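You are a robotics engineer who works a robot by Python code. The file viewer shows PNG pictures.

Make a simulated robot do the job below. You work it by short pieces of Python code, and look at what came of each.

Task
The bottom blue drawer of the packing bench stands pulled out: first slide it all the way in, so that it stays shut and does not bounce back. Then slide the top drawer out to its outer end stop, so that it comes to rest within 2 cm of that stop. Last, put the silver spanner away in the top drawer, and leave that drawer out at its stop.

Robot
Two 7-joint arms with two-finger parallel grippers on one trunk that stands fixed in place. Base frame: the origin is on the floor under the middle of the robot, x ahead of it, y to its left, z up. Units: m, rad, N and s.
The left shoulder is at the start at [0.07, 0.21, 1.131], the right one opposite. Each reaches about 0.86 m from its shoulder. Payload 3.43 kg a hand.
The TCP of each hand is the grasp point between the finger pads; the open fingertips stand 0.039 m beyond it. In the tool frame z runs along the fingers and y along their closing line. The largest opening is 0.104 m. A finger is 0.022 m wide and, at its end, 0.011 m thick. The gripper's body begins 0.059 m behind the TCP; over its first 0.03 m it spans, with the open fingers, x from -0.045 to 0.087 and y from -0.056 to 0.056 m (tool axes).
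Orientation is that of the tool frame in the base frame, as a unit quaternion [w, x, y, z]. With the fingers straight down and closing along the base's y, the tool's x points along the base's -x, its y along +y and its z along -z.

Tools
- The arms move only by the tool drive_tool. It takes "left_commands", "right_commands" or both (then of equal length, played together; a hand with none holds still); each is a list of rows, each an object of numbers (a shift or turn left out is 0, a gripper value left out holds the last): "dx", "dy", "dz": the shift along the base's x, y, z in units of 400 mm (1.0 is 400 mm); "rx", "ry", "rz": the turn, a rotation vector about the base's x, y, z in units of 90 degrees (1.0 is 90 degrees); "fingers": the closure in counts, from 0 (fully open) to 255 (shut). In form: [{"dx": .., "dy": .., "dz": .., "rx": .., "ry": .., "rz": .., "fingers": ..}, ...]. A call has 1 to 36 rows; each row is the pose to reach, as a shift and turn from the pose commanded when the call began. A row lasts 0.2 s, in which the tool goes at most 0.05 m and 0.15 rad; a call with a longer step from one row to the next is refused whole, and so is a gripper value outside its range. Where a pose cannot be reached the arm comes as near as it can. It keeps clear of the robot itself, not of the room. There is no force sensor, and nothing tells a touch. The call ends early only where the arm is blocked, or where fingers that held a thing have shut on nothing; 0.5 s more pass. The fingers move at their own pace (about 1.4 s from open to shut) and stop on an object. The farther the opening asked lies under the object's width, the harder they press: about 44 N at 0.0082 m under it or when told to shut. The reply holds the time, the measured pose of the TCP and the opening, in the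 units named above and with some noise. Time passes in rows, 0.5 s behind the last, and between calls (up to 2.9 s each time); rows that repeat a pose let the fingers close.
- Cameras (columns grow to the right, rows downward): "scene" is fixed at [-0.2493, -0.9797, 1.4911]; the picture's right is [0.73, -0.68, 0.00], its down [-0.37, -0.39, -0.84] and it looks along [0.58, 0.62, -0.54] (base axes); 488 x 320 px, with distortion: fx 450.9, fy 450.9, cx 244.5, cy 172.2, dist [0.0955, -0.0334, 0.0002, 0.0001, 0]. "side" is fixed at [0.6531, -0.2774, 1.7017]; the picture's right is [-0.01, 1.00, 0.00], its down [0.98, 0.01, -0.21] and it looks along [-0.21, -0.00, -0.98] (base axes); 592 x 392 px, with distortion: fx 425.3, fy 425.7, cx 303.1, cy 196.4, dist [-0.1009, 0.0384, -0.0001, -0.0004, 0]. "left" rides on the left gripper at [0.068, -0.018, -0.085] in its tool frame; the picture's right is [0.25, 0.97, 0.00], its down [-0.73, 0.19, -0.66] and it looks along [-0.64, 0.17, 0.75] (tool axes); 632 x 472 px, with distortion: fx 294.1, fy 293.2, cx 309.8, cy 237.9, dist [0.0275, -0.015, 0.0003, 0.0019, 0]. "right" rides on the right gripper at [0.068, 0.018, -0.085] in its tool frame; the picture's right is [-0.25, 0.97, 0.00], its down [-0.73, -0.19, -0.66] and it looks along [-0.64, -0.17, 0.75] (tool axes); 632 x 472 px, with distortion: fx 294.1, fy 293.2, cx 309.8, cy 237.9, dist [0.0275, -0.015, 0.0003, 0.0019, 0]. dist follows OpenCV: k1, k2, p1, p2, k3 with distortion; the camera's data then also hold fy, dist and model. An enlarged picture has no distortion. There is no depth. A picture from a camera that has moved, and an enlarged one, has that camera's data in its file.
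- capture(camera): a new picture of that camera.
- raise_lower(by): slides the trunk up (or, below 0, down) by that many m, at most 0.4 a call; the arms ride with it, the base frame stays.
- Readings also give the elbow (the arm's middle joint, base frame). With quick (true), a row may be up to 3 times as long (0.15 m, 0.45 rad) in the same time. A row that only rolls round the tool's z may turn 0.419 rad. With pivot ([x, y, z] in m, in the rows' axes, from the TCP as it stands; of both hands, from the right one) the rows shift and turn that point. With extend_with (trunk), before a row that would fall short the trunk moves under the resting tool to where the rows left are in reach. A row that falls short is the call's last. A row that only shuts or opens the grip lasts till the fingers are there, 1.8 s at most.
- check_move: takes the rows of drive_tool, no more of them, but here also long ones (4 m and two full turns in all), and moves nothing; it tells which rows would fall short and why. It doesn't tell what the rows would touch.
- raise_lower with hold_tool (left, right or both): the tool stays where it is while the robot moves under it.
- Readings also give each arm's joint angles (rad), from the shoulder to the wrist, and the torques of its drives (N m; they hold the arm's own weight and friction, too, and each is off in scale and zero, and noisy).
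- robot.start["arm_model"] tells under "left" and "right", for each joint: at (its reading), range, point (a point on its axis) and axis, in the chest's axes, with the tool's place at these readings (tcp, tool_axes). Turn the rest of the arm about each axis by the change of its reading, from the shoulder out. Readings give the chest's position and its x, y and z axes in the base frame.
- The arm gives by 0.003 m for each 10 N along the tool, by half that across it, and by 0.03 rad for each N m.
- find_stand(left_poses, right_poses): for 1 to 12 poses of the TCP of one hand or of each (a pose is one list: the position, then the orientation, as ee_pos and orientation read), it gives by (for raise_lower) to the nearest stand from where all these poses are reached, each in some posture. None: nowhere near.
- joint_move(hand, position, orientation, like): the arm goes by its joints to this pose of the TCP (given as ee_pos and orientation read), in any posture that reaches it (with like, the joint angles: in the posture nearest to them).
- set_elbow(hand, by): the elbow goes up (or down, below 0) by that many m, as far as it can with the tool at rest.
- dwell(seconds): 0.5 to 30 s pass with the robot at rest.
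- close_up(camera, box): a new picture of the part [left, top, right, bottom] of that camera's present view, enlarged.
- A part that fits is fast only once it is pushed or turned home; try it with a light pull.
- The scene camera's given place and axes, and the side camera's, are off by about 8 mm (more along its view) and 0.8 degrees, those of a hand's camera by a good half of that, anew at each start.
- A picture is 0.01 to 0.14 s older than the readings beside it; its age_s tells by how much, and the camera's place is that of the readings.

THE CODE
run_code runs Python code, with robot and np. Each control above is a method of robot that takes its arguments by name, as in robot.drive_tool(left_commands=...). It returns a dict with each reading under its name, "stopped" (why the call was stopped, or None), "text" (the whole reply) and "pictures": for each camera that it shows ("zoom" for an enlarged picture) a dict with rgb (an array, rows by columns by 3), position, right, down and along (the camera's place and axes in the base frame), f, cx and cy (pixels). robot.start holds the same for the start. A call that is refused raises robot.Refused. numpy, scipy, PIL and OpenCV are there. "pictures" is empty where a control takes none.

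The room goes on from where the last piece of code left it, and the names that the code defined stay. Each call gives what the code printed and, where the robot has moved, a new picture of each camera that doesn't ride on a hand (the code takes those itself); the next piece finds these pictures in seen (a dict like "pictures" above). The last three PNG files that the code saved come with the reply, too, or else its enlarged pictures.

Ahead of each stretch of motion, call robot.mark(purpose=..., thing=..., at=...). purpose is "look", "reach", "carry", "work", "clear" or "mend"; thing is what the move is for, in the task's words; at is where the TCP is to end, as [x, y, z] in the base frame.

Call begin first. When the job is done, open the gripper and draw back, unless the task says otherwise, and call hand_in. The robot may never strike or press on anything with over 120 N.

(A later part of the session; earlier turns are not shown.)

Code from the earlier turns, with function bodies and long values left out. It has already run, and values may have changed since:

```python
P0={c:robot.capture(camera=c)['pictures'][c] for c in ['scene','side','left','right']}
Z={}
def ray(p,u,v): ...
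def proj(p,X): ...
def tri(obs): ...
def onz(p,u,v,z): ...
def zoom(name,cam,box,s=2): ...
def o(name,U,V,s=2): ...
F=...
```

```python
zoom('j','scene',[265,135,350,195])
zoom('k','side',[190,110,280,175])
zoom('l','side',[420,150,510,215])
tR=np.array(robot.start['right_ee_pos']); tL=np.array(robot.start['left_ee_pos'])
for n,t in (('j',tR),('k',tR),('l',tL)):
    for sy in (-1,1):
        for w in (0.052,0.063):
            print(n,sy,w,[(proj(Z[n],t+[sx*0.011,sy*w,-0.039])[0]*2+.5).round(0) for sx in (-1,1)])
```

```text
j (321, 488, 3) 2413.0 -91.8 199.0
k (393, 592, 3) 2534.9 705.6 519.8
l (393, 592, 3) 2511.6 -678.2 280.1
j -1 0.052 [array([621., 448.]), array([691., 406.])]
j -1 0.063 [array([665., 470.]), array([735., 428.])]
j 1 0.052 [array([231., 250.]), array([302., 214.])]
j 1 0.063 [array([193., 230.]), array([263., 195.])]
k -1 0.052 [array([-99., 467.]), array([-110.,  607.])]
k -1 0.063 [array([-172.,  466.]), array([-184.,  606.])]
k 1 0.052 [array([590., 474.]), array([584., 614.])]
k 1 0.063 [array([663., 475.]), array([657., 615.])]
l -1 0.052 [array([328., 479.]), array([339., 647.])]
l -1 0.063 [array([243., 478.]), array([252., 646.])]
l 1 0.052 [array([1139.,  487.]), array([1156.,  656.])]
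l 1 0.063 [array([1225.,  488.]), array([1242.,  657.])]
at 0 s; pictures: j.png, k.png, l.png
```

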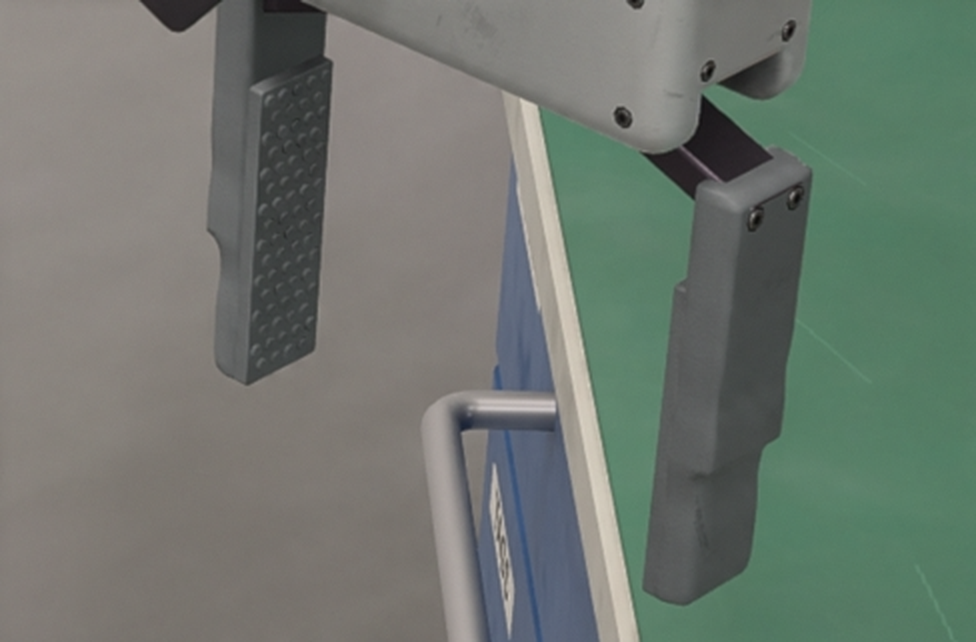

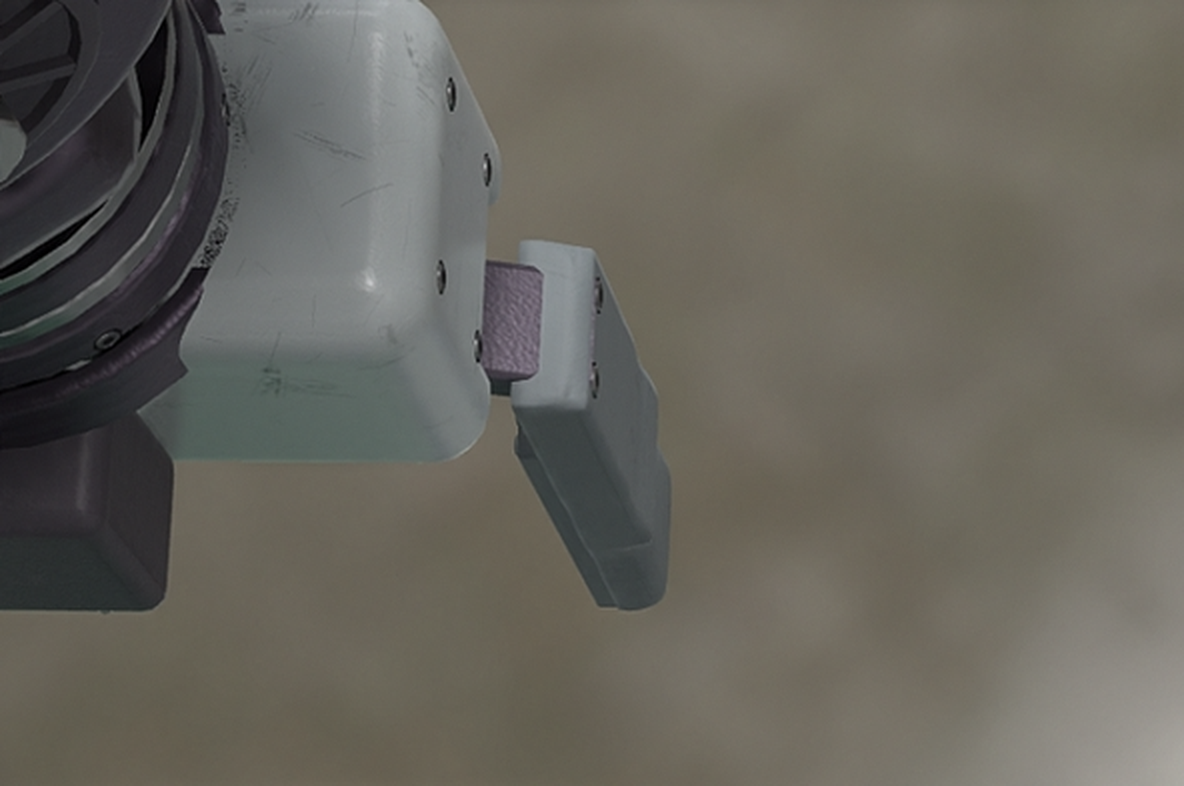

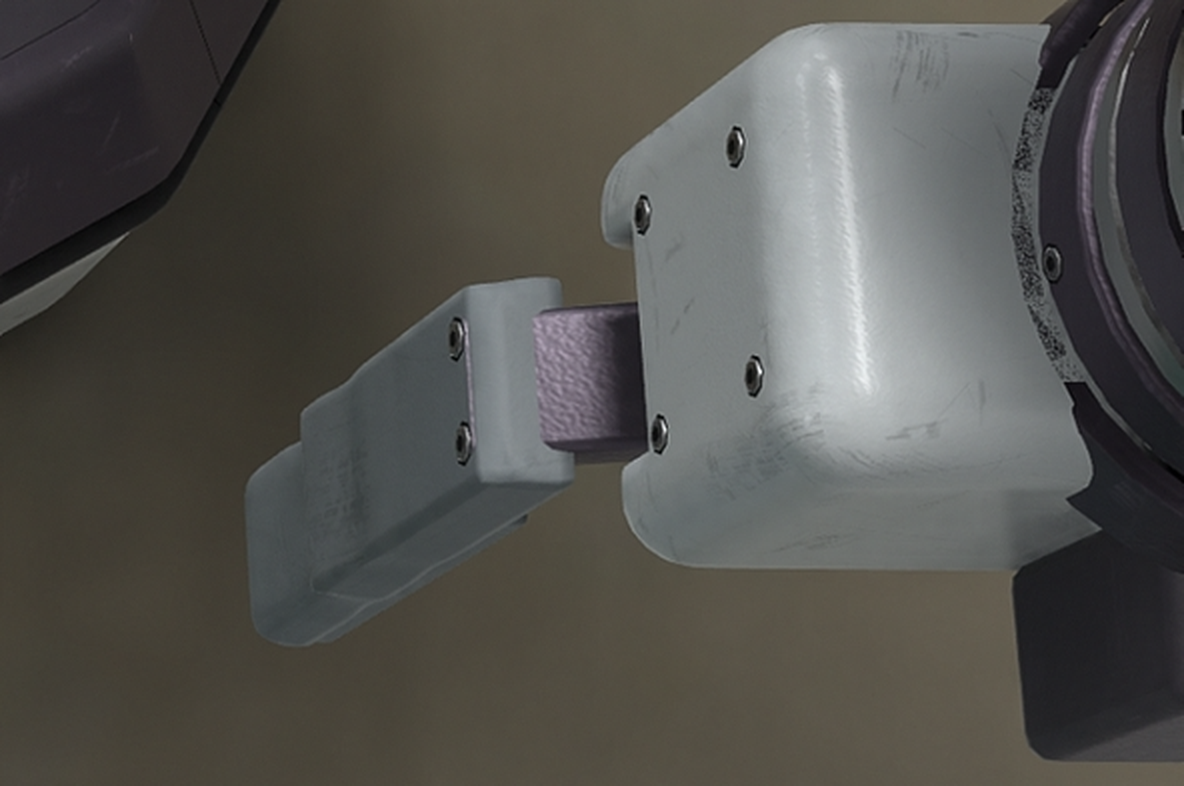

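```python
from scipy.optimize import least_squares
from scipy.spatial.transform import Rotation as Rot
camof={'a':'scene','c':'scene','j':'scene','b':'side','d':'side','e':'side','i':'side','k':'side','l':'side','f':'left','g':'right','h':'right','left':'left','right':'right','side':'side','scene':'scene'}
for c in P0: Z[c]=P0[c]
OBS={
 'blue':[('a',604,322),('b',430,578),('f',829,169),('g',817,220)],
 'black':[('a',597,235),('b',579,701),('f',936,324),('g',947,307)],
 'pen_j':[('a',761,370),('b',229,675),('f',641,215),('g',598,373)],
 'usb':[('a',593,481),('b',242,390),('g',627,48)],
 'front_far':[('a',476,50),('b',932,724),('f',1176,459)],
 'front_near':[('a',407,488),('b',245,62)],
 'hb_far':[('a',404,220),('b',722,451),('f',1111,130)],
 'hb_near':[('a',378,362),('b',505,241)],
 'ht_near':[('c',341,271),('d',467,219),('f',178,319),('g',620,703)],
 'ht_far':[('j',447,413),('d',742,511)],
 'hm_near':[('c',326,449),('f',325,252),('g',523,564)],
 'ht_root':[('f',126,358),('g',550,756)],
 'hm_root':[('f',284,286),('g',469,612),('c',385,455)],
 'ring':[('c',613,386),('e',749,570),('h',551,284)],
 'jaw1':[('e',320,190),('h',114,121),('c',699,594)],
 'jaw2':[('e',292,243),('h',123,160),('c',730,584)],
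 'r1a':[('i',406,391),('h',314,443)],
 'r1b':[('i',433,425),('h',406,479),('c',849,395)],
 'r1c':[('i',329,512),('h',310,610)],
 'r2a':[('i',488,457),('h',541,502),('c',789,332)],
 'r2b':[('i',517,491),('h',624,532),('c',774,287)],
 'r2c':[('i',420,586),('h',518,656)],
 'b1a':[('i',592,570),('h',800,593),('c',728,196)],
 'b1b':[('i',622,603),('h',868,618),('c',716,158)],
 'b1c':[('i',526,702),('h',744,724),('c',906,160)],
 'b1d':[('i',494,667),('h',679,704),('c',922,198)],
 'b2a':[('i',656,669),('h',940,668),('c',720,109)],
 'b2b':[('i',687,705),('h',999,690),('c',709,76)],
}
KN=[('j',248,384,tR,-1,1),('j',314,349,tR,1,1),('j',643,590,tR,-1,-1),('k',599,606,tR,1,1),('l',330,642,tL,1,-1),
 ('g',584,415,tR,-1,1),('g',577,582,tR,1,1),('h',266,127,tR,-1,-1),('h',338,262,tR,1,-1),
 ('f',559,487,tL,-1,-1),('f',560,650,tL,1,-1),('left',838,372,tL,-1,1),('left',799,438,tL,1,1)]
CAMS=['scene','side','left','right']
def corr(p,c):
    R=np.stack([p['right'],p['down'],p['along']],1)
    q=dict(p); q['position']=np.array(p['position'])+R@c[:3]
    R2=R@Rot.from_rotvec(c[3:]).as_matrix()
    q['right'],q['down'],q['along']=R2.T
    return q
SAMEZ=[['blue','black'],['front_far','front_near'],['hb_far','hb_near'],['ht_near','ht_far','ht_root'],['hm_near','hm_root'],['r1a','r1b','r1c','r2a','r2b','r2c','b1a','b1b','b1c','b1d','b2a','b2b']]
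def BA():
    names=list(OBS)
    X0=np.array([tri([o(*a) for a in OBS[n]])[0] for n in names])
    def res(x,verbose=False):
        C={c:x[6*i:6*i+6] for i,c in enumerate(CAMS)}; hw,tz=x[24:26]; X=dict(zip(names,x[26:].reshape(-1,3)))
        Q={n:corr(Z[n],C[camof[n]]) for n in camof}
        r=[]
        for n in names:
            for im,U,V in OBS[n]:
                e=(proj(Q[im],X[n])[0]*2+.5-[U,V]); r+=list(e/(3 if n[0]=='h' else 1.5))
                if verbose and np.abs(e).max()>3: print(n,im,e.round(1))
        for im,U,V,t,sx,sy in KN:
            Xk=t+[sx*hw,sy*0.052,-tz]; dist=np.linalg.norm(Xk-Q[im]['position'])
            e=(proj(Q[im],Xk)[0]*2+.5-[U,V])/(2*Q[im]['f'])*dist; r+=list(e/0.0007)
            if verbose: print('kn',im,(e*1000).round(1))
        for g in SAMEZ:
            zs=np.array([X[n][2] for n in g]); r+=list((zs-zs.mean())/0.001)
        for c in CAMS:
            k=1 if c in('scene','side') else .55
            r+=list(C[c][:3]/(np.array([.006,.006,.01])*k))+list(C[c][3:]/(0.012*k))
        r+=[(hw-.0105)/.001,(tz-.039)/.001]
        return np.array(r)
    s=least_squares(res,np.r_[np.zeros(24),.0105,.039,X0.ravel()],loss='soft_l1',x_scale=0.01)
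    res(s.x,True)
    C={c:s.x[6*i:6*i+6] for i,c in enumerate(CAMS)}
    for c in CAMS: print(c,(C[c][:3]*1000).round(1),np.degrees(C[c][3:]).round(2))
    print(s.x[24:26],s.cost)
    X=dict(zip(names,s.x[26:].reshape(-1,3)))
    return C,X
C,X=BA()
for n in X: print(n,X[n].round(4))
```

```text
ht_near f [ 4.1 -0.1]
hm_near f [ 6.  -1.1]
hm_near g [-3.   0.1]
kn j [0.2 0. ]
kn j [0.2 0.3]
kn j [-0.8 -1. ]
kn k [-1.1  0. ]
kn l [ 0.7 -0.2]
kn g [-0.3  0. ]
kn g [-0.3  0.4]
kn h [ 0.2 -0.1]
kn h [ 0.3 -0.8]
kn f [-0.   0.4]
kn f [-0.2  0.2]
kn left [ 0.2 -0.4]
kn left [-0.  -0.2]
scene [-0.5 -7.2 -0.8] [ 1.18 -0.16 -0.18]
side [-0.4 -3.4 -3.3] [-0.31 -0.02 -0.01]
left [ 2.  -2.   4.2] [-0.12  0.36 -0.26]
right [-4.9  2.1  9.4] [-0.18  0.26  0.18]
[0.01026589 0.03896218] 30.10588861572527
blue [ 0.5692 -0.0976  0.4398]
black [ 0.6332 -0.0198  0.4398]
pen_j [ 0.6223 -0.2045  0.4333]
usb [ 0.4679 -0.1968  0.4264]
front_far [0.6444 0.1338 0.5312]
front_near [ 0.3104 -0.2016  0.5314]
hb_far [0.505  0.0496 0.4851]
hb_near [ 0.3945 -0.0604  0.4854]
ht_near [ 0.633  -0.3009  0.7341]
ht_far [ 0.7429 -0.1928  0.7332]
hm_near [ 0.6337 -0.3015  0.6096]
ht_root [ 0.654  -0.3257  0.7332]
hm_root [ 0.6552 -0.3258  0.6087]
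ring [ 0.5462 -0.5257  0.8267]
jaw1 [ 0.4628 -0.6272  0.8228]
jaw2 [ 0.4749 -0.6321  0.8231]
r1a [ 0.5881 -0.6261  0.8307]
r1b [ 0.614  -0.603   0.8304]
r1c [ 0.6783 -0.6731  0.83  ]
r2a [ 0.637  -0.5592  0.8308]
r2b [ 0.6622 -0.5349  0.8308]
r2c [ 0.7308 -0.6012  0.8305]
b1a [ 0.7172 -0.476   0.8305]
b1b [ 0.7411 -0.4519  0.831 ]
b1c [ 0.8109 -0.5183  0.8305]
b1d [ 0.7861 -0.543   0.8304]
b2a [ 0.7864 -0.4256  0.8307]
b2b [ 0.8112 -0.4018  0.8308]
at 0 s; pictures: none, as the robot has not moved
```

```python
Q={n:corr(Z[n],C[camof[n]]) for n in camof}
def oq(n,U,V): return (Q[n],(U+.5)/2-.5,(V+.5)/2-.5)
u=X['front_far']-X['front_near']; u[2]=0; u/=np.linalg.norm(u); n_=np.array([-u[1],u[0],0]); ez=np.array([0,0,1.])
HB=(X['hb_far']+X['hb_near'])/2; HT=(X['ht_far']+X['ht_near'])/2
print(u,n_,HB,HT,(HB-HT)@u,(HB-HT)@n_)
O=np.array([HT[0],HT[1],0])
def B(p): p=np.array(p)-O; return np.array([p@u,p@n_,p[2]]).round(4)
def W(a,b,z): return O+a*u+b*n_+z*ez
for k in X: print(k,B(X[k]))
print('edge',[B(onz(*oq(*a),0.82)) for a in [('d',165,0),('d',182,0),('d',905,785),('d',926,785),('e',690,0),('e',1184,523)]])
print('bar top', [B(onz(*oq('d',*a),0.7335)) for a in [(588,350),(608,332),(600,365),(621,347)]])
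print('bar bot', [B(onz(*oq('b',*a),0.485)) for a in [(610,345),(625,331)]])
AM=robot.start['arm_model']
def fk(h,q,chest=None):
    m=AM[h]; R=np.eye(3); t=np.zeros(3); pts=[]; axs=[]
    for i in range(7):
        a=np.array(m['axis'][i]);a/=np.linalg.norm(a);p=np.array(m['point'][i])
        pts.append(R@p+t); axs.append(R@a)
        Ri=Rot.from_rotvec(a*(q[i]-m['at'][i])).as_matrix()
        t=R@(p-Ri@p)+t; R=R@Ri
    cp=np.array(robot.start['chest position']) if chest is None else np.array(chest)
    CA=np.array(robot.start['chest axes']).T
    return CA@(R@np.array(m['tcp'])+t)+cp, CA@R@np.array(m['tool_axes']).T, np.array(pts)@CA.T+cp, np.array(axs)@CA.T
for h in('left','right'):
    p,R,pts,_=fk(h,robot.start[h+'_joint angles']); print(p,R.round(3),pts[3])
def Rh(t,s=-1):
    t=np.radians(t); z=-n_*np.cos(t)-ez*np.sin(t); x=s*u; return np.stack([x,np.cross(z,x),z],1)
def quat(R): q=Rot.from_matrix(R).as_quat(); return [float(q[3]),*map(float,q[:3])]
def qR(q): return Rot.from_quat([*q[1:],q[0]]).as_matrix()
for h in ('left','right'):
  for t in (15,30,45):
    for s in (-1,1):
        R=Rh(t,s); ps=[[*map(float,p-0.02*R[:,2]),*quat(R)] for p in (W(0,.342,.485),W(0,0,.485),W(0,0,.7335),W(0,.40,.7335))]
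        r=robot.find_stand(**{h+'_poses':ps}); print(h,t,s,r['text'])
```

```text
[0.70559506 0.70861528 0.        ] [-0.70861528  0.70559506  0.        ] [ 0.44978517 -0.0053953   0.48525432] [ 0.68795634 -0.24684398  0.73367575] 0.003041822665428108 0.339136725257153
blue [0.022  0.1894 0.4398]
black [0.1222 0.199  0.4398]
pen_j [-0.0163  0.0764  0.4333]
usb [-0.1198  0.1913  0.4264]
front_far [0.239  0.2995 0.5312]
front_near [-0.2343  0.2995  0.5314]
hb_far [0.081  0.3388 0.4851]
hb_near [-0.0749  0.3395  0.4854]
ht_near [-0.0771  0.0008  0.7341]
ht_far [ 0.0771 -0.0008  0.7332]
hm_near [-7.700e-02 -1.000e-04  6.096e-01]
ht_root [-0.0798 -0.0316  0.7332]
hm_root [-0.0791 -0.0325  0.6087]
ring [-0.2976 -0.0963  0.8267]
jaw1 [-0.4284 -0.1088  0.8228]
jaw2 [-0.4233 -0.1209  0.8231]
r1a [-0.3392 -0.1968  0.8307]
r1b [-0.3045 -0.1989  0.8304]
r1c [-0.3088 -0.2939  0.83  ]
r2a [-0.2573 -0.1843  0.8308]
r2b [-0.2222 -0.185   0.8308]
r2c [-0.2209 -0.2804  0.8305]
b1a [-0.1417 -0.1824  0.8305]
b1b [-0.1078 -0.1824  0.831 ]
b1c [-0.1056 -0.2787  0.8305]
b1d [-0.1406 -0.2785  0.8304]
b2a [-0.0572 -0.1959  0.8307]
b2b [-0.0228 -0.1966  0.8308]
edge [array([-0.2086, -0.023 ,  0.82  ]), array([-0.2042, -0.0185,  0.82  ]), array([ 0.1687, -0.0248,  0.82  ]), array([ 0.1738, -0.0196,  0.82  ]), array([-0.405 , -0.0222,  0.82  ]), array([-0.2409, -0.0229,  0.82  ])]
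bar top [array([-7.300e-03, -6.000e-04,  7.335e-01]), array([-0.0067,  0.0099,  0.7335]), array([ 0.    , -0.0012,  0.7335]), array([0.0009, 0.0095, 0.7335])]
bar bot [array([0.0021, 0.3382, 0.485 ]), array([0.0026, 0.3494, 0.485 ])]
[ 0.51010531 -0.00836574  1.11502003] [[-1.    -0.002  0.003]
 [-0.002  1.    -0.002]
 [-0.003 -0.002 -1.   ]] [0.33858629 0.16215936 1.35942946]
[ 0.41437616 -0.45434001  1.01600408] [[-1.    -0.     0.002]
 [-0.     1.    -0.002]
 [-0.002 -0.002 -1.   ]] [ 0.1812872  -0.47490266  1.34164736]
left 15 -1 by: None
left 15 1 by: None
left 30 -1 by: None
left 30 1 by: None
left 45 -1 by: None
left 45 1 by: None
right 15 -1 by: None
right 15 1 by: None
right 30 -1 by: None
right 30 1 by: None
right 45 -1 by: None
right 45 1 by: None
at 0 s; pictures: scene, side
```

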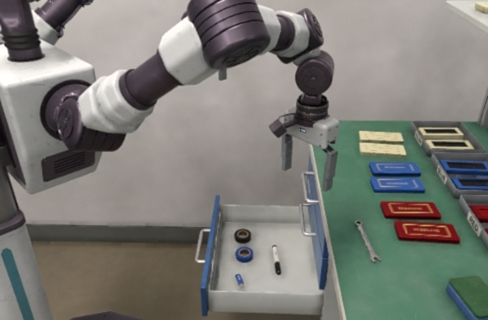

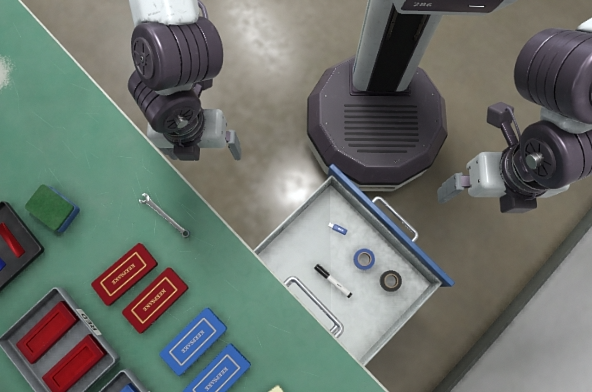

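```python
PTS={'b_open':W(0,.344,.485),'b_shut':W(0,.004,.485),'t_shut':W(0,.004,.7335),'t_open':W(0,.40,.7335)}
for h in ('left','right'):
  for t in (0,20,40,60):
    R=Rh(t,-1)
    print(h,t,{k:robot.find_stand(**{h+'_poses':[[*map(float,p-0.02*R[:,2]),*quat(R)]]})['text'] for k,p in PTS.items()})
for h in ('left','right'):
    P=np.array(AM[h]['point']); print(np.linalg.norm(P[3]-P[1]),np.linalg.norm(P[5]-P[3]),np.linalg.norm(P[5]-AM[h]['tcp']))
    for q4 in np.arange(0.03,2.6,.25):
        q=np.array(AM[h]['at']); q[3]=q4; pts=fk(h,q)[2]; print(round(q4,2),np.linalg.norm(pts[5]-pts[1]).round(3),end='; ')
```

```text
left 0 {'b_open': 'by: -0.2', 'b_shut': 'by: -0.6', 't_shut': 'by: -0.4', 't_open': 'by: 0.0'}
left 20 {'b_open': 'by: -0.1', 'b_shut': 'by: -0.5', 't_shut': 'by: -0.3', 't_open': 'by: 0.0'}
left 40 {'b_open': 'by: -0.1', 'b_shut': 'by: -0.5', 't_shut': 'by: -0.2', 't_open': 'by: 0.0'}
left 60 {'b_open': 'by: -0.1', 'b_shut': 'by: None', 't_shut': 'by: None', 't_open': 'by: 0.0'}
right 0 {'b_open': 'by: None', 'b_shut': 'by: -0.5', 't_shut': 'by: -0.2', 't_open': 'by: None'}
right 20 {'b_open': 'by: None', 'b_shut': 'by: -0.4', 't_shut': 'by: -0.1', 't_open': 'by: None'}
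right 40 {'b_open': 'by: -0.1', 'b_shut': 'by: -0.4', 't_shut': 'by: -0.1', 't_open': 'by: None'}
right 60 {'b_open': 'by: -0.2', 'b_shut': 'by: -0.4', 't_shut': 'by: -0.2', 't_open': 'by: 0.1'}
0.3564583285602961 0.24526232894596758 0.19950546358433396
0.03 0.592; 0.28 0.594; 0.53 0.588; 0.78 0.573; 1.03 0.549; 1.28 0.518; 1.53 0.479; 1.78 0.434; 2.03 0.384; 2.28 0.329; 2.53 0.273; 0.35640751956152666 0.2656582390967763 0.19950451122719007
0.03 0.615; 0.28 0.616; 0.53 0.609; 0.78 0.592; 1.03 0.567; 1.28 0.533; 1.53 0.492; 1.78 0.443; 2.03 0.389; 2.28 0.33; 2.53 0.269;
at 0 s; pictures: scene, side
```

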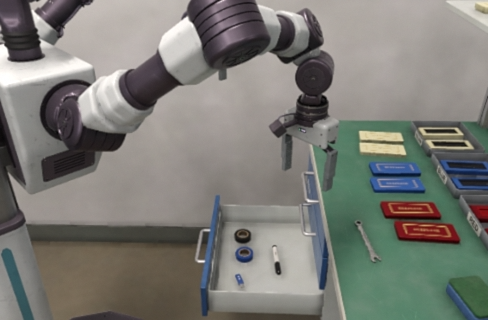

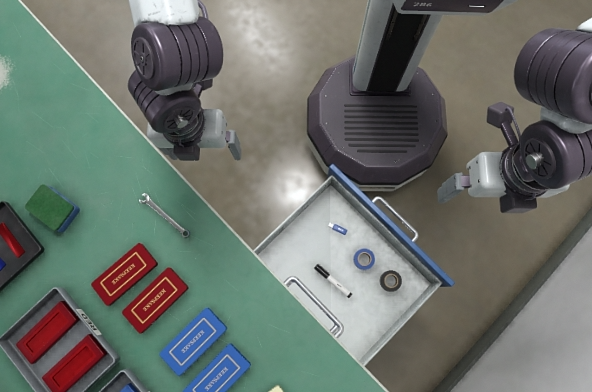

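```python
def ik(h,p,R,q0,dz=0,iters=60,marg=0.03,center=0.0):
    lim=np.array(AM[h]['range']); lo=lim[:,0]+marg; hi=lim[:,1]-marg
    q=np.clip(np.array(q0,float),lo,hi); ch=np.array(robot.start['chest position'])+[0,0,dz]
    for it in range(iters):
        pp,RR,pts,ax=fk(h,q,ch)
        e=np.r_[p-pp,0.3*Rot.from_matrix(R@RR.T).as_rotvec()]
        if np.linalg.norm(e)<2e-4: break
        J=np.r_[np.cross(ax,pp-pts).T,0.3*ax.T]
        free=np.ones(7,bool)
        for k in range(3):
            Jf=J*free; dq=Jf.T@np.linalg.solve(Jf@Jf.T+1e-4*np.eye(6),e)
            bad=((q<=lo)&(dq<0))|((q>=hi)&(dq>0))
            if not bad.any(): break
            free&=~bad
        dq*=min(1,0.4/max(1e-9,np.abs(dq).max())); q=np.clip(q+dq,lo,hi)
    return q,np.linalg.norm(e),pts
def Rg(t,sw,s=-1):
    R=Rh(t,s); return R@Rot.from_rotvec([0,s*np.radians(sw),0]).as_matrix()   # sw>0: fingers lean to +u
def track(h,wps,q0,dz,N=8):
    q=np.array(q0); out=[]
    p0,R0=fk(h,q,np.array(robot.start['chest position'])+[0,0,dz])[:2]
    for p1,R1 in wps:
        rv=Rot.from_matrix(R1@R0.T).as_rotvec(); em=0
        for s in np.linspace(0,1,N+1)[1:]:
            q,e,pts=ik(h,p0+(p1-p0)*s,Rot.from_rotvec(rv*s).as_matrix()@R0,q,dz,iters=15); em=max(em,e)
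        out.append((q.copy(),e,em,pts)); p0,R0=p1,R1
    return out
qL=robot.start['left_joint angles']; qRt=robot.start['right_joint angles']
import time; t0=time.time()
for dz in (-0.15,-0.22,-0.3):
  for t in (5,20,35):
    for sw in (-15,0,15):
        R=Rg(t,sw); w=[(W(0,nn,.7335)-0.035*R[:,2],R) for nn in (0.08,0.004,0.345,0.40)]
        r=track('left',w,qL,dz,N=5)
        print(dz,t,sw,[round(a[1],3) for a in r],r[1][0].round(2),r[2][0].round(2),r[2][3][3].round(2),r[2][3][5].round(2))
print(time.time()-t0)
zoom('m','scene',[0,40,200,220]); zoom('n','side',[360,0,560,100])
```

```text
-0.15 5 -15 [np.float64(0.0), np.float64(0.0), np.float64(0.0), np.float64(0.0)] [ 0.83 -0.11 -0.74  0.97 -0.43  0.    2.06] [ 0.11  0.63 -0.48  2.24 -0.5  -0.18  2.34] [0.13 0.41 0.69] [0.33 0.2  0.75]
-0.15 5 0 [np.float64(0.0), np.float64(0.0), np.float64(0.0), np.float64(0.0)] [ 0.69 -0.16 -0.77  1.16 -0.1  -0.27  1.95] [ 0.01  0.57 -0.64  2.35 -0.1  -0.47  2.07] [0.1  0.39 0.67] [0.28 0.16 0.75]
-0.15 5 15 [np.float64(0.0), np.float64(0.0), np.float64(0.0), np.float64(0.004)] [ 0.8  -0.17 -1.23  1.14  0.45 -0.48  2.15] [ 0.32  0.54 -1.45  2.4   1.02 -0.58  1.48] [0.17 0.37 0.68] [0.24 0.11 0.75]
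-0.15 20 -15 [np.float64(0.0), np.float64(0.0), np.float64(0.0), np.float64(0.0)] [ 0.99 -0.08 -0.85  1.   -0.58 -0.22  2.36] [ 0.39  0.71 -0.59  2.34 -0.73 -0.42  2.77] [0.2  0.43 0.73] [0.34 0.19 0.81]
-0.15 20 0 [np.float64(0.0), np.float64(0.0), np.float64(0.0), np.float64(0.026)] [ 0.87 -0.12 -0.89  1.2  -0.28 -0.58  2.26] [ 0.31  0.64 -0.71  2.47 -0.49 -0.87  2.58] [0.18 0.4  0.7 ] [0.29 0.15 0.81]
-0.15 20 15 [np.float64(0.0), np.float64(0.0), np.float64(0.005), np.float64(0.041)] [ 1.01 -0.12 -1.33  1.22  0.1  -0.83  2.49] [-0.16  0.04 -0.5   2.48  0.01 -1.08  1.42] [0.04 0.21 0.63] [0.25 0.1  0.81]
-0.15 35 -15 [np.float64(0.0), np.float64(0.0), np.float64(0.038), np.float64(0.043)] [ 1.15 -0.18 -0.77  0.78 -0.85 -0.37  2.47] [ 0.42  0.39 -0.23  2.26 -1.44 -0.44  2.97] [0.23 0.34 0.69] [0.36 0.18 0.83]
-0.15 35 0 [np.float64(0.0), np.float64(0.0), np.float64(0.049), np.float64(0.059)] [ 1.04 -0.19 -0.82  1.05 -0.64 -0.75  2.49] [ 0.3   0.27 -0.26  2.42 -1.44 -0.88  2.97] [0.2  0.3  0.66] [0.31 0.14 0.82]
-0.15 35 15 [np.float64(0.0), np.float64(0.0), np.float64(0.013), np.float64(0.057)] [ 1.12 -0.21 -1.15  1.1  -0.43 -0.97  2.69] [-0.08 -0.37 -0.2   2.48 -0.49 -1.55  1.42] [0.07 0.07 0.65] [0.28 0.08 0.86]
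-0.22 5 -15 [np.float64(0.0), np.float64(0.0), np.float64(0.0), np.float64(0.003)] [ 0.9  -0.08 -0.71  1.13 -0.49 -0.15  2.18] [ 0.26  0.65 -0.41  2.39 -0.63 -0.31  2.61] [0.17 0.41 0.64] [0.33 0.2  0.75]
-0.22 5 0 [np.float64(0.0), np.float64(0.0), np.float64(0.008), np.float64(0.038)] [ 0.78 -0.13 -0.79  1.31 -0.14 -0.44  2.07] [ 0.3   0.7  -0.84  2.48  0.   -0.67  2.25] [0.17 0.42 0.64] [0.28 0.16 0.75]
-0.22 5 15 [np.float64(0.0), np.float64(0.0), np.float64(0.021), np.float64(0.066)] [ 0.96 -0.11 -1.31  1.29  0.41 -0.7   2.29] [-0.14  0.1  -0.52  2.48  0.   -0.8   1.56] [0.05 0.23 0.56] [0.25 0.11 0.74]
-0.22 20 -15 [np.float64(0.0), np.float64(0.0), np.float64(0.024), np.float64(0.034)] [ 1.06 -0.09 -0.75  1.09 -0.7  -0.35  2.45] [ 0.39  0.32 -0.04  2.41 -1.44 -0.37  2.97] [0.23 0.32 0.61] [0.34 0.19 0.79]
-0.22 20 0 [np.float64(0.0), np.float64(0.0), np.float64(0.027), np.float64(0.064)] [ 0.92 -0.16 -0.74  1.29 -0.43 -0.74  2.28] [ 1.27  0.83 -1.7   2.48  0.   -0.89  2.93] [0.32 0.45 0.83] [0.31 0.15 0.8 ]
-0.22 20 15 [np.float64(0.0), np.float64(0.0), np.float64(0.044), np.float64(0.102)] [ 1.12 -0.11 -1.24  1.32 -0.1  -0.95  2.61] [ 0.94  0.54 -1.28  2.48 -0.37 -1.44  2.97] [0.33 0.37 0.73] [0.29 0.08 0.8 ]
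-0.22 35 -15 [np.float64(0.0), np.float64(0.0), np.float64(0.08), np.float64(0.087)] [ 1.28 -0.17 -0.77  0.83 -0.95 -0.38  2.63] [ 0.52  0.41 -0.19  2.25 -1.44 -0.33  2.97] [0.26 0.35 0.64] [0.38 0.19 0.79]
-0.22 35 0 [np.float64(0.0), np.float64(0.0), np.float64(0.093), np.float64(0.105)] [ 1.14 -0.22 -0.71  1.07 -0.82 -0.85  2.59] [ 0.36  0.26 -0.21  2.44 -1.44 -0.81  2.97] [0.22 0.29 0.6 ] [0.32 0.15 0.77]
-0.22 35 15 [np.float64(0.0), np.float64(0.0), np.float64(0.034), np.float64(0.083)] [ 1.23 -0.23 -1.02  1.13 -0.67 -1.03  2.82] [ 0.22 -0.37 -0.31  2.48 -0.36 -1.88  1.48] [0.17 0.07 0.6 ] [0.3  0.07 0.86]
-0.3 5 -15 [np.float64(0.0), np.float64(0.0), np.float64(0.006), np.float64(0.037)] [ 1.02 -0.07 -0.7   1.22 -0.56 -0.27  2.35] [ 0.67  0.82 -0.65  2.48 -0.56 -0.4   2.97] [0.25 0.46 0.64] [0.33 0.2  0.75]
-0.3 5 0 [np.float64(0.0), np.float64(0.0), np.float64(0.043), np.float64(0.078)] [ 0.82 -0.23 -0.6   1.39 -0.29 -0.63  2.02] [ 0.84  0.82 -1.15  2.48  0.   -0.74  2.65] [0.27 0.45 0.67] [0.32 0.16 0.73]
-0.3 5 15 [np.float64(0.0), np.float64(0.0), np.float64(0.07), np.float64(0.113)] [ 1.1  -0.1  -1.25  1.4   0.27 -0.86  2.39] [ 0.77  0.32 -1.54  2.48  1.44 -0.94  1.22] [0.31 0.29 0.58] [0.29 0.08 0.71]
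-0.3 20 -15 [np.float64(0.0), np.float64(0.0), np.float64(0.071), np.float64(0.083)] [ 1.16 -0.14 -0.59  1.1  -0.87 -0.46  2.51] [ 0.52  0.32 -0.    2.36 -1.44 -0.28  2.97] [0.26 0.32 0.55] [0.37 0.2  0.74]
-0.3 20 0 [np.float64(0.0), np.float64(0.0), np.float64(0.085), np.float64(0.11)] [ 1.08 -0.17 -0.69  1.31 -0.63 -0.82  2.49] [ 0.45  0.18 -0.06  2.48 -1.44 -0.7   2.97] [0.25 0.27 0.53] [0.33 0.16 0.73]
-0.3 20 15 [np.float64(0.0), np.float64(0.0), np.float64(0.078), np.float64(0.114)] [ 1.24 -0.14 -1.08  1.35 -0.39 -1.04  2.76] [ 0.29 -0.31 -0.32  2.48 -0.18 -1.76  1.48] [0.25 0.2  0.53] [0.31 0.08 0.79]
-0.3 35 -15 [np.float64(0.0), np.float64(0.0), np.float64(0.123), np.float64(0.134)] [ 1.39 -0.24 -0.5   0.75 -1.11 -0.55  2.58] [ 0.72  0.45 -0.2   2.15 -1.44 -0.17  2.97] [0.3  0.36 0.61] [0.42 0.21 0.77]
-0.3 35 0 [np.float64(0.006), np.float64(0.0), np.float64(0.142), np.float64(0.154)] [ 1.27 -0.3  -0.52  1.02 -0.99 -0.95  2.63] [ 0.49  0.26 -0.16  2.42 -1.44 -0.71  2.97] [0.26 0.29 0.54] [0.34 0.16 0.73]
-0.3 35 15 [np.float64(0.0), np.float64(0.0), np.float64(0.052), np.float64(0.101)] [ 1.33 -0.3  -0.79  1.08 -0.86 -1.13  2.83] [ 0.42 -0.37 -0.35  2.48 -0.24 -1.98  1.47] [0.23 0.07 0.54] [0.3  0.07 0.83]
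1.4253871440887451
m (321, 488, 3) 809.7 465.7 235.3
n (393, 592, 3) 1182.0 -159.4 591.4
at 0 s; pictures: m.png, n.png
```

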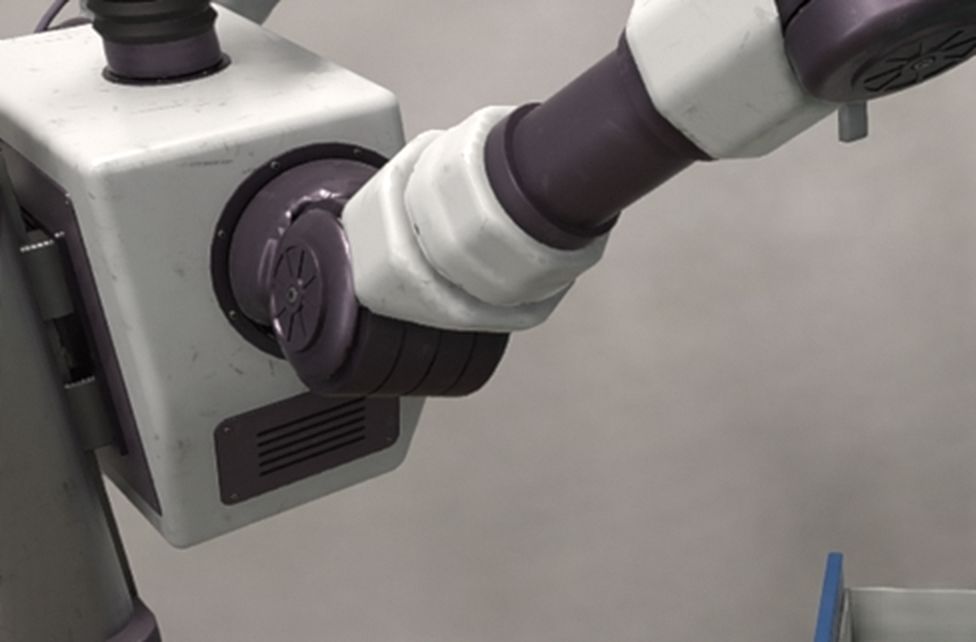

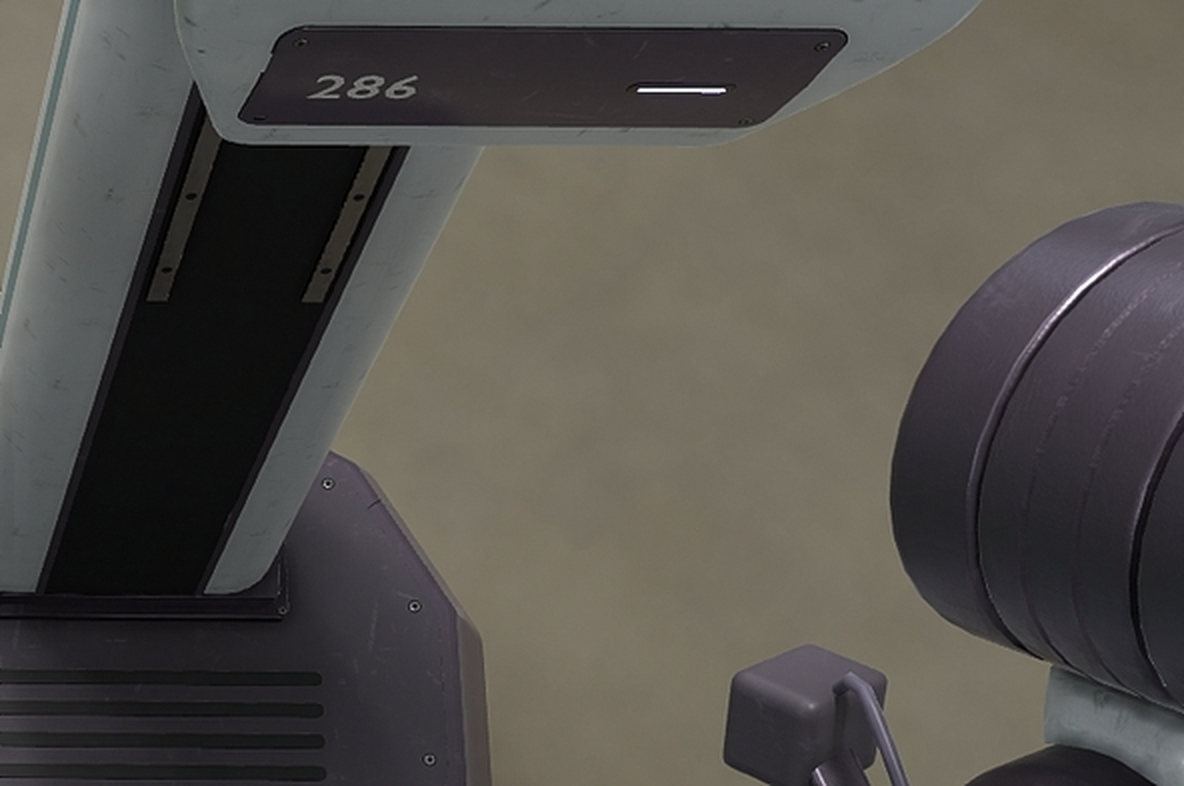

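```python
CMD={h:(np.array(robot.start[h+'_ee_pos']),qR(robot.start[h+'_orientation'])) for h in('left','right')}
def row(h,p,R,f=None):
    p0,R0=CMD[h]; d=(np.array(p)-p0)/0.4; r=Rot.from_matrix(R@R0.T).as_rotvec()/(np.pi/2)
    o_=dict(dx=float(d[0]),dy=float(d[1]),dz=float(d[2]),rx=float(r[0]),ry=float(r[1]),rz=float(r[2]))
    if f is not None: o_['fingers']=float(f)
    return o_
for dz in (-0.10,-0.15):
  up=-dz*ez
  for t,sw in ((5,0),(5,-15),(15,-15),(15,0)):
    R=Rg(t,sw); rows=[row('left',W(0,nn,.7335)-0.03*R[:,2]+up,R) for nn in (0.10,0.004,0.2,0.3,0.345,0.38,0.42,0.46)]
    print('L',dz,t,sw,robot.check_move(left_commands=rows)['text'])
  for t,sw in ((30,15),(30,25),(40,25),(40,10)):
    R=Rg(t,sw); rows=[row('right',W(0,.344,.485)-0.10*R[:,2]+up,R)]+[row('right',W(0,nn,.485)-0.03*R[:,2]+up,R) for nn in (0.344,0.2,0.1,0.0)]
    print('R',dz,t,sw,robot.check_move(right_commands=rows)['text'])
```

```text
L -0.1 5 0 left hand would fall short: row 1, 2, 3, 4, 5, 6, 7, 8 (row 1: joint 5, 7 at its end (1 is at the shoulder); short by 0.274 m and 1.396 rad; another posture of the arm reaches the last pose; with extend_with the robot looks for a place from which the rows are in reach)
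L -0.1 5 -15 left hand would fall short: row 1 (row 1: joint 5, 7 at its end (1 is at the shoulder); short by 0.253 m and 1.222 rad; another posture of the arm reaches the last pose; with extend_with the robot looks for a place from which the rows are in reach)
L -0.1 15 -15 left hand would fall short: row 1 (row 1: joint 5, 7 at its end (1 is at the shoulder); short by 0.249 m and 1.117 rad; another posture of the arm reaches the last pose; with extend_with the robot looks for a place from which the rows are in reach)
L -0.1 15 0 left hand would fall short: row 1, 2, 3, 4, 5, 6, 7, 8 (row 1: joint 5, 7 at its end (1 is at the shoulder); short by 0.269 m and 1.274 rad; another posture of the arm reaches the last pose; with extend_with the robot looks for a place from which the rows are in reach)
R -0.1 30 15 right hand would fall short: row 1, 2, 3, 4, 5 (row 1: joint 2, 7 at its end (1 is at the shoulder); short by 0.405 m and 0.908 rad; another posture of the arm reaches the last pose; with extend_with the robot looks for a place from which the rows are in reach)
R -0.1 30 25 right hand would fall short: row 1, 2, 3, 4, 5 (row 1: joint 2, 4, 7 at its end (1 is at the shoulder); short by 0.391 m and 0.942 rad; another posture of the arm reaches the last pose; with extend_with the robot looks for a place from which the rows are in reach)
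R -0.1 40 25 right hand would fall short: row 1, 2, 3, 4, 5 (row 1: joint 2, 4, 7 at its end (1 is at the shoulder); short by 0.358 m and 0.785 rad; another posture of the arm reaches the last pose; with extend_with the robot looks for a place from which the rows are in reach)
R -0.1 40 10 right hand would fall short: row 1, 2, 3, 4, 5 (row 1: joint 1, 2, 7 at its end (1 is at the shoulder); short by 0.374 m and 0.75 rad; another posture of the arm reaches the last pose; with extend_with the robot looks for a place from which the rows are in reach)
L -0.15 5 0 left hand would fall short: row 1, 2, 3, 4, 5, 6, 7, 8 (row 1: joint 5, 7 at its end (1 is at the shoulder); short by 0.238 m and 1.396 rad; the last pose is in reach with the trunk moved by 0.05 m; with extend_with the robot looks for a place from which the rows are in reach)
L -0.15 5 -15 left hand would fall short: row 1 (row 1: joint 5, 7 at its end (1 is at the shoulder); short by 0.218 m and 1.222 rad; another posture of the arm reaches the last pose; with extend_with the robot looks for a place from which the rows are in reach)
L -0.15 15 -15 left hand would fall short: row 1 (row 1: joint 5, 7 at its end (1 is at the shoulder); short by 0.213 m and 1.1 rad; another posture of the arm reaches the last pose; with extend_with the robot looks for a place from which the rows are in reach)
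L -0.15 15 0 left hand would fall short: row 1, 2, 3, 4, 5, 6, 7, 8 (row 1: joint 5, 7 at its end (1 is at the shoulder); short by 0.233 m and 1.274 rad; the last pose is in reach with the trunk moved by 0.05 m; with extend_with the robot looks for a place from which the rows are in reach)
R -0.15 30 15 right hand would fall short: row 1, 2, 3, 4, 5 (row 1: joint 2, 4, 7 at its end (1 is at the shoulder); short by 0.386 m and 0.89 rad; another posture of the arm reaches the last pose; with extend_with the robot looks for a place from which the rows are in reach)
R -0.15 30 25 right hand would fall short: row 1, 2, 3, 4, 5 (row 1: joint 2, 4 at its end (1 is at the shoulder); short by 0.384 m and 0.96 rad; another posture of the arm reaches the last pose; with extend_with the robot looks for a place from which the rows are in reach)
R -0.15 40 25 right hand would fall short: row 1, 2, 3, 4, 5 (row 1: joint 2, 4 at its end (1 is at the shoulder); short by 0.352 m and 0.838 rad; another posture of the arm reaches the last pose; with extend_with the robot looks for a place from which the rows are in reach)
R -0.15 40 10 right hand would fall short: row 1, 2, 3, 4, 5 (row 1: joint 2, 7 at its end (1 is at the shoulder); short by 0.355 m and 0.75 rad; another posture of the arm reaches the last pose; with extend_with the robot looks for a place from which the rows are in reach)
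at 0 s; pictures: scene, side
```

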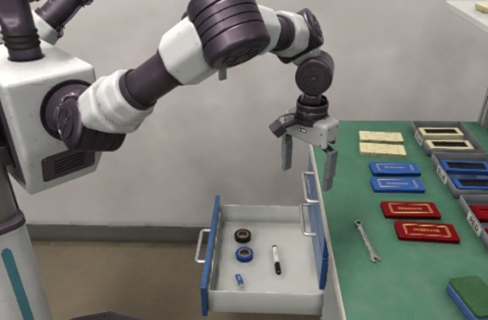

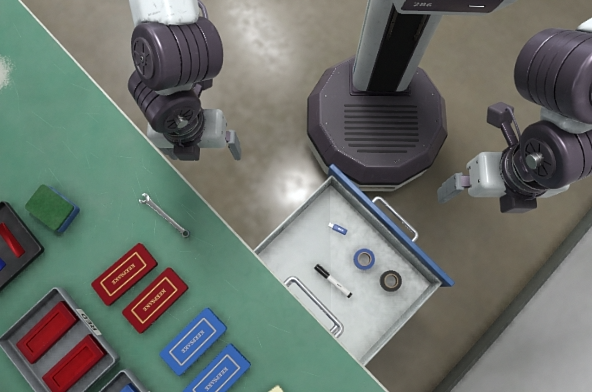

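```python
np.set_printoptions(suppress=True,linewidth=200)
from scipy.optimize import minimize
def best_q(h,p,R,dz,qref,w=0.1,seeds=8):
    lim=np.array(AM[h]['range']); mid=lim.mean(1); half=(lim[:,1]-lim[:,0])/2; ch=np.array(robot.start['chest position'])+[0,0,dz]
    rng=np.random.default_rng(0); out=[]
    def con(q):
        pp,RR,_,_=fk(h,q,ch); return np.r_[p-pp,0.3*Rot.from_matrix(R@RR.T).as_rotvec()]
    cost=lambda q: (((q-mid)/half)**4).sum()+w*((q-qref)**2).sum()
    for s in range(seeds):
        q,e,_=ik(h,p,R,qref if s==0 else mid+half*rng.uniform(-.7,.7,7),dz)
        if e>1e-3: continue
        r=minimize(cost,q,constraints=dict(type='eq',fun=con),bounds=lim,method='SLSQP')
        if np.linalg.norm(con(r.x))<1e-3 and not any(np.abs(r.x-a[1]).max()<.1 for a in out): out.append((r.fun,r.x))
    return sorted(out,key=lambda a:a[0])
dz=-0.13; ch=np.array(robot.start['chest position'])+[0,0,dz]
for s in (-1,1):
    R=Rg(35,20,s)
    for nn in (.344,0.0):
        for c,q in best_q('right',W(0,nn,.485)-0.03*R[:,2],R,dz,np.array(qRt)): print('R',s,nn,round(c,2),q.round(2),B(fk('right',q,ch)[2][3]))
    R=Rg(10,-15,s)
    for nn in (0.004,.36):
        for c,q in best_q('left',W(0,nn,.7335)-0.03*R[:,2],R,dz,np.array(qL)): print('L',s,nn,round(c,2),q.round(2),B(fk('left',q,ch)[2][3]))
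sp=X['ring']-(X['jaw1']+X['jaw2'])/2; sp[2]=0; sp/=np.linalg.norm(sp); print(sp)
for s in (-1,1):
    x=s*sp; R=np.stack([x,np.cross(-ez,x),-ez],1)
    for nm,p in (('sp',np.array([0.51,-0.574,0.875])),('put',W(-0.08,0.15,0.73))):
        for c,q in best_q('right',p,R,dz,np.array(qRt)): print(nm,s,round(c,2),q.round(2),B(fk('right',q,ch)[2][3]))
```

```text
R -1 0.344 4.11 [-0.13 -0.34 -0.76  1.37  1.18 -0.24 -1.43] [-0.3274  0.5775  0.6732]
R -1 0.0 1.85 [ 0.71  0.42 -1.39  1.08  0.37 -0.9   0.04] [-0.3356  0.2229  0.7491]
L -1 0.004 1.24 [ 0.92 -0.07 -0.96  0.93 -0.34  0.01  2.27] [0.0562 0.5179 0.8016]
L -1 0.004 5.54 [ 1.39 -0.11 -2.33  0.89  0.52 -0.08 -2.79] [0.084  0.475  0.9182]
L -1 0.36 1.78 [ 0.52  0.92 -1.19  2.25  0.02 -0.22  2.43] [0.1647 0.8581 0.801 ]
R 1 0.344 2.85 [-0.18 -0.39 -0.66  1.4   1.09 -0.17  1.65] [-0.3258  0.5969  0.681 ]
R 1 0.344 4.49 [ 0.68  0.02 -1.69  1.44 -0.91 -1.88 -1.61] [-0.2392  0.3239  0.7214]
R 1 0.0 1.54 [ 0.37  0.03 -0.32  1.06  0.52 -0.51  2.05] [-0.3016  0.3526  0.6802]
R 1 0.0 4.1 [ 1.17  0.33 -2.24  1.1  -0.24 -0.96 -1.89] [-0.2571  0.1809  0.8481]
L 1 0.004 1.82 [ 1.17 -0.   -1.65  0.95  0.11  0.07 -0.25] [0.0942 0.5073 0.8591]
L 1 0.36 2.55 [ 0.59  0.94 -1.29  2.25  0.08 -0.22 -0.71] [0.173  0.8535 0.8107]
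[0.59701727 0.80222838 0.        ]
sp -1 1.68 [-0.78  2.5  -0.1   1.11 -0.7   1.    1.04] [-0.4064  0.1567  1.181 ]
put -1 2.39 [ 1.79  0.54 -1.94  1.66 -1.3   0.16  1.75] [-0.3     0.1303  1.0592]
sp 1 3.91 [ 2.18  0.45  2.21  1.    1.03  0.94 -0.9 ] [-0.351   0.1521  1.1625]
put 1 3.57 [ 1.83  0.52 -2.01  1.67 -1.24  0.19 -1.37] [-0.2981  0.1328  1.069 ]
at 0 s; pictures: none, as the robot has not moved
```

```python
for dz in (-0.26,-0.30,-0.34):
    print('hold right',dz,robot.check_move(right_commands=[dict(dz=-dz/0.4)])['text'])
    r=track('right',[(CMD['right'][0]-dz*ez,CMD['right'][1])],qRt,0); print(r[0][0].round(2),r[0][1])
    ch=np.array(robot.start['chest position'])+[0,0,dz]
    for t,sw in ((10,0),(10,-10),(20,0),(20,-10)):
        R=Rg(t,sw)
        b0=best_q('left',W(0,.344,.485)-0.10*R[:,2],R,dz,np.array(qL),seeds=3); b1=best_q('left',W(0,0,.485)-0.035*R[:,2],R,dz,np.array(qL),seeds=3)
        if not b0 or not b1: print(dz,t,sw,'none',len(b0),len(b1)); continue
        q1=b0[0][1]; rows=[]
        for s in np.linspace(0,1,13)[1:]:
            p,RR,_,_=fk('left',np.array(qL)*(1-s)+q1*s); rows.append(row('left',p,RR))
        rows+=[row('left',W(0,nn,.485)-0.035*R[:,2]-dz*ez,R) for nn in (.344,.2,.1,.03,-0.005)]
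        print(dz,t,sw,q1.round(2),b1[0][1].round(2),robot.check_move(left_commands=rows)['text'])
```

```text
hold right -0.26 right hand would fall short: row 1 (row 1: joint 2, 5 at its end (1 is at the shoulder); short by 0.094 m and 0.0 rad; another posture of the arm reaches the last pose; with extend_with the robot looks for a place from which the rows are in reach)
[-0.12  2.54  0.22  1.48 -1.44  0.95  1.81] 0.06948326709261428
-0.26 10 0 [ 0.1   0.85 -1.22  2.13  0.43 -0.14  2.  ] [ 0.74 -0.25 -0.96  0.62  0.03  0.1   2.05] every row is in reach
-0.26 10 -10 [ 0.23  0.93 -1.22  2.05  0.23  0.03  2.19] [ 0.87 -0.26 -1.04  0.38 -0.13  0.36  2.16] every row is in reach
-0.26 20 0 [ 0.22  0.89 -1.26  2.27  0.35 -0.46  2.07] [ 0.8  -0.2  -1.04  0.76 -0.07 -0.17  2.18] every row is in reach
-0.26 20 -10 [ 0.38  0.98 -1.26  2.19  0.1  -0.24  2.33] [ 0.9  -0.2  -1.02  0.57 -0.28  0.07  2.21] every row is in reach
hold right -0.3 right hand would fall short: row 1 (row 1: joint 2, 5 at its end (1 is at the shoulder); short by 0.134 m and 0.0 rad; another posture of the arm reaches the last pose; with extend_with the robot looks for a place from which the rows are in reach)
[-0.07  2.54  0.23  1.46 -1.44  0.95  1.81] 0.0966364173316896
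-0.3 10 0 [ 0.15  0.9  -1.24  2.26  0.44 -0.24  2.  ] [ 0.75 -0.17 -1.03  0.85  0.03 -0.07  2.14] every row is in reach
-0.3 10 -10 [ 0.31  1.   -1.27  2.18  0.25 -0.07  2.23] [ 0.83 -0.16 -0.97  0.72 -0.2   0.13  2.14] every row is in reach
-0.3 20 0 [ 0.28  0.92 -1.26  2.39  0.32 -0.57  2.1 ] [ 0.83 -0.14 -1.05  0.93 -0.11 -0.31  2.24] every row is in reach
-0.3 20 -10 [ 0.48  1.03 -1.3   2.3   0.08 -0.33  2.41] [ 0.9  -0.14 -0.99  0.79 -0.32 -0.09  2.26] every row is in reach
hold right -0.34 right hand would fall short: row 1 (row 1: joint 2, 5 at its end (1 is at the shoulder); short by 0.174 m and 0.0 rad; another posture of the arm reaches the last pose; with extend_with the robot looks for a place from which the rows are in reach)
[-0.03  2.54  0.25  1.44 -1.44  0.96  1.81] 0.12393472429285904
-0.34 10 0 [ 0.2   0.93 -1.24  2.38  0.44 -0.36  2.01] [ 0.79 -0.12 -1.05  1.01  0.01 -0.21  2.19] every row is in reach
-0.34 10 -10 [ 0.4   1.05 -1.3   2.29  0.25 -0.16  2.28] [ 0.85 -0.1  -0.98  0.9  -0.22 -0.01  2.21] every row is in reach
-0.34 20 0 none 0 2
-0.34 20 -10 [ 0.61  1.08 -1.35  2.4   0.05 -0.41  2.51] [ 0.93 -0.1  -0.98  0.93 -0.37 -0.19  2.33] every row is in reach
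at 0 s; pictures: scene, side
```

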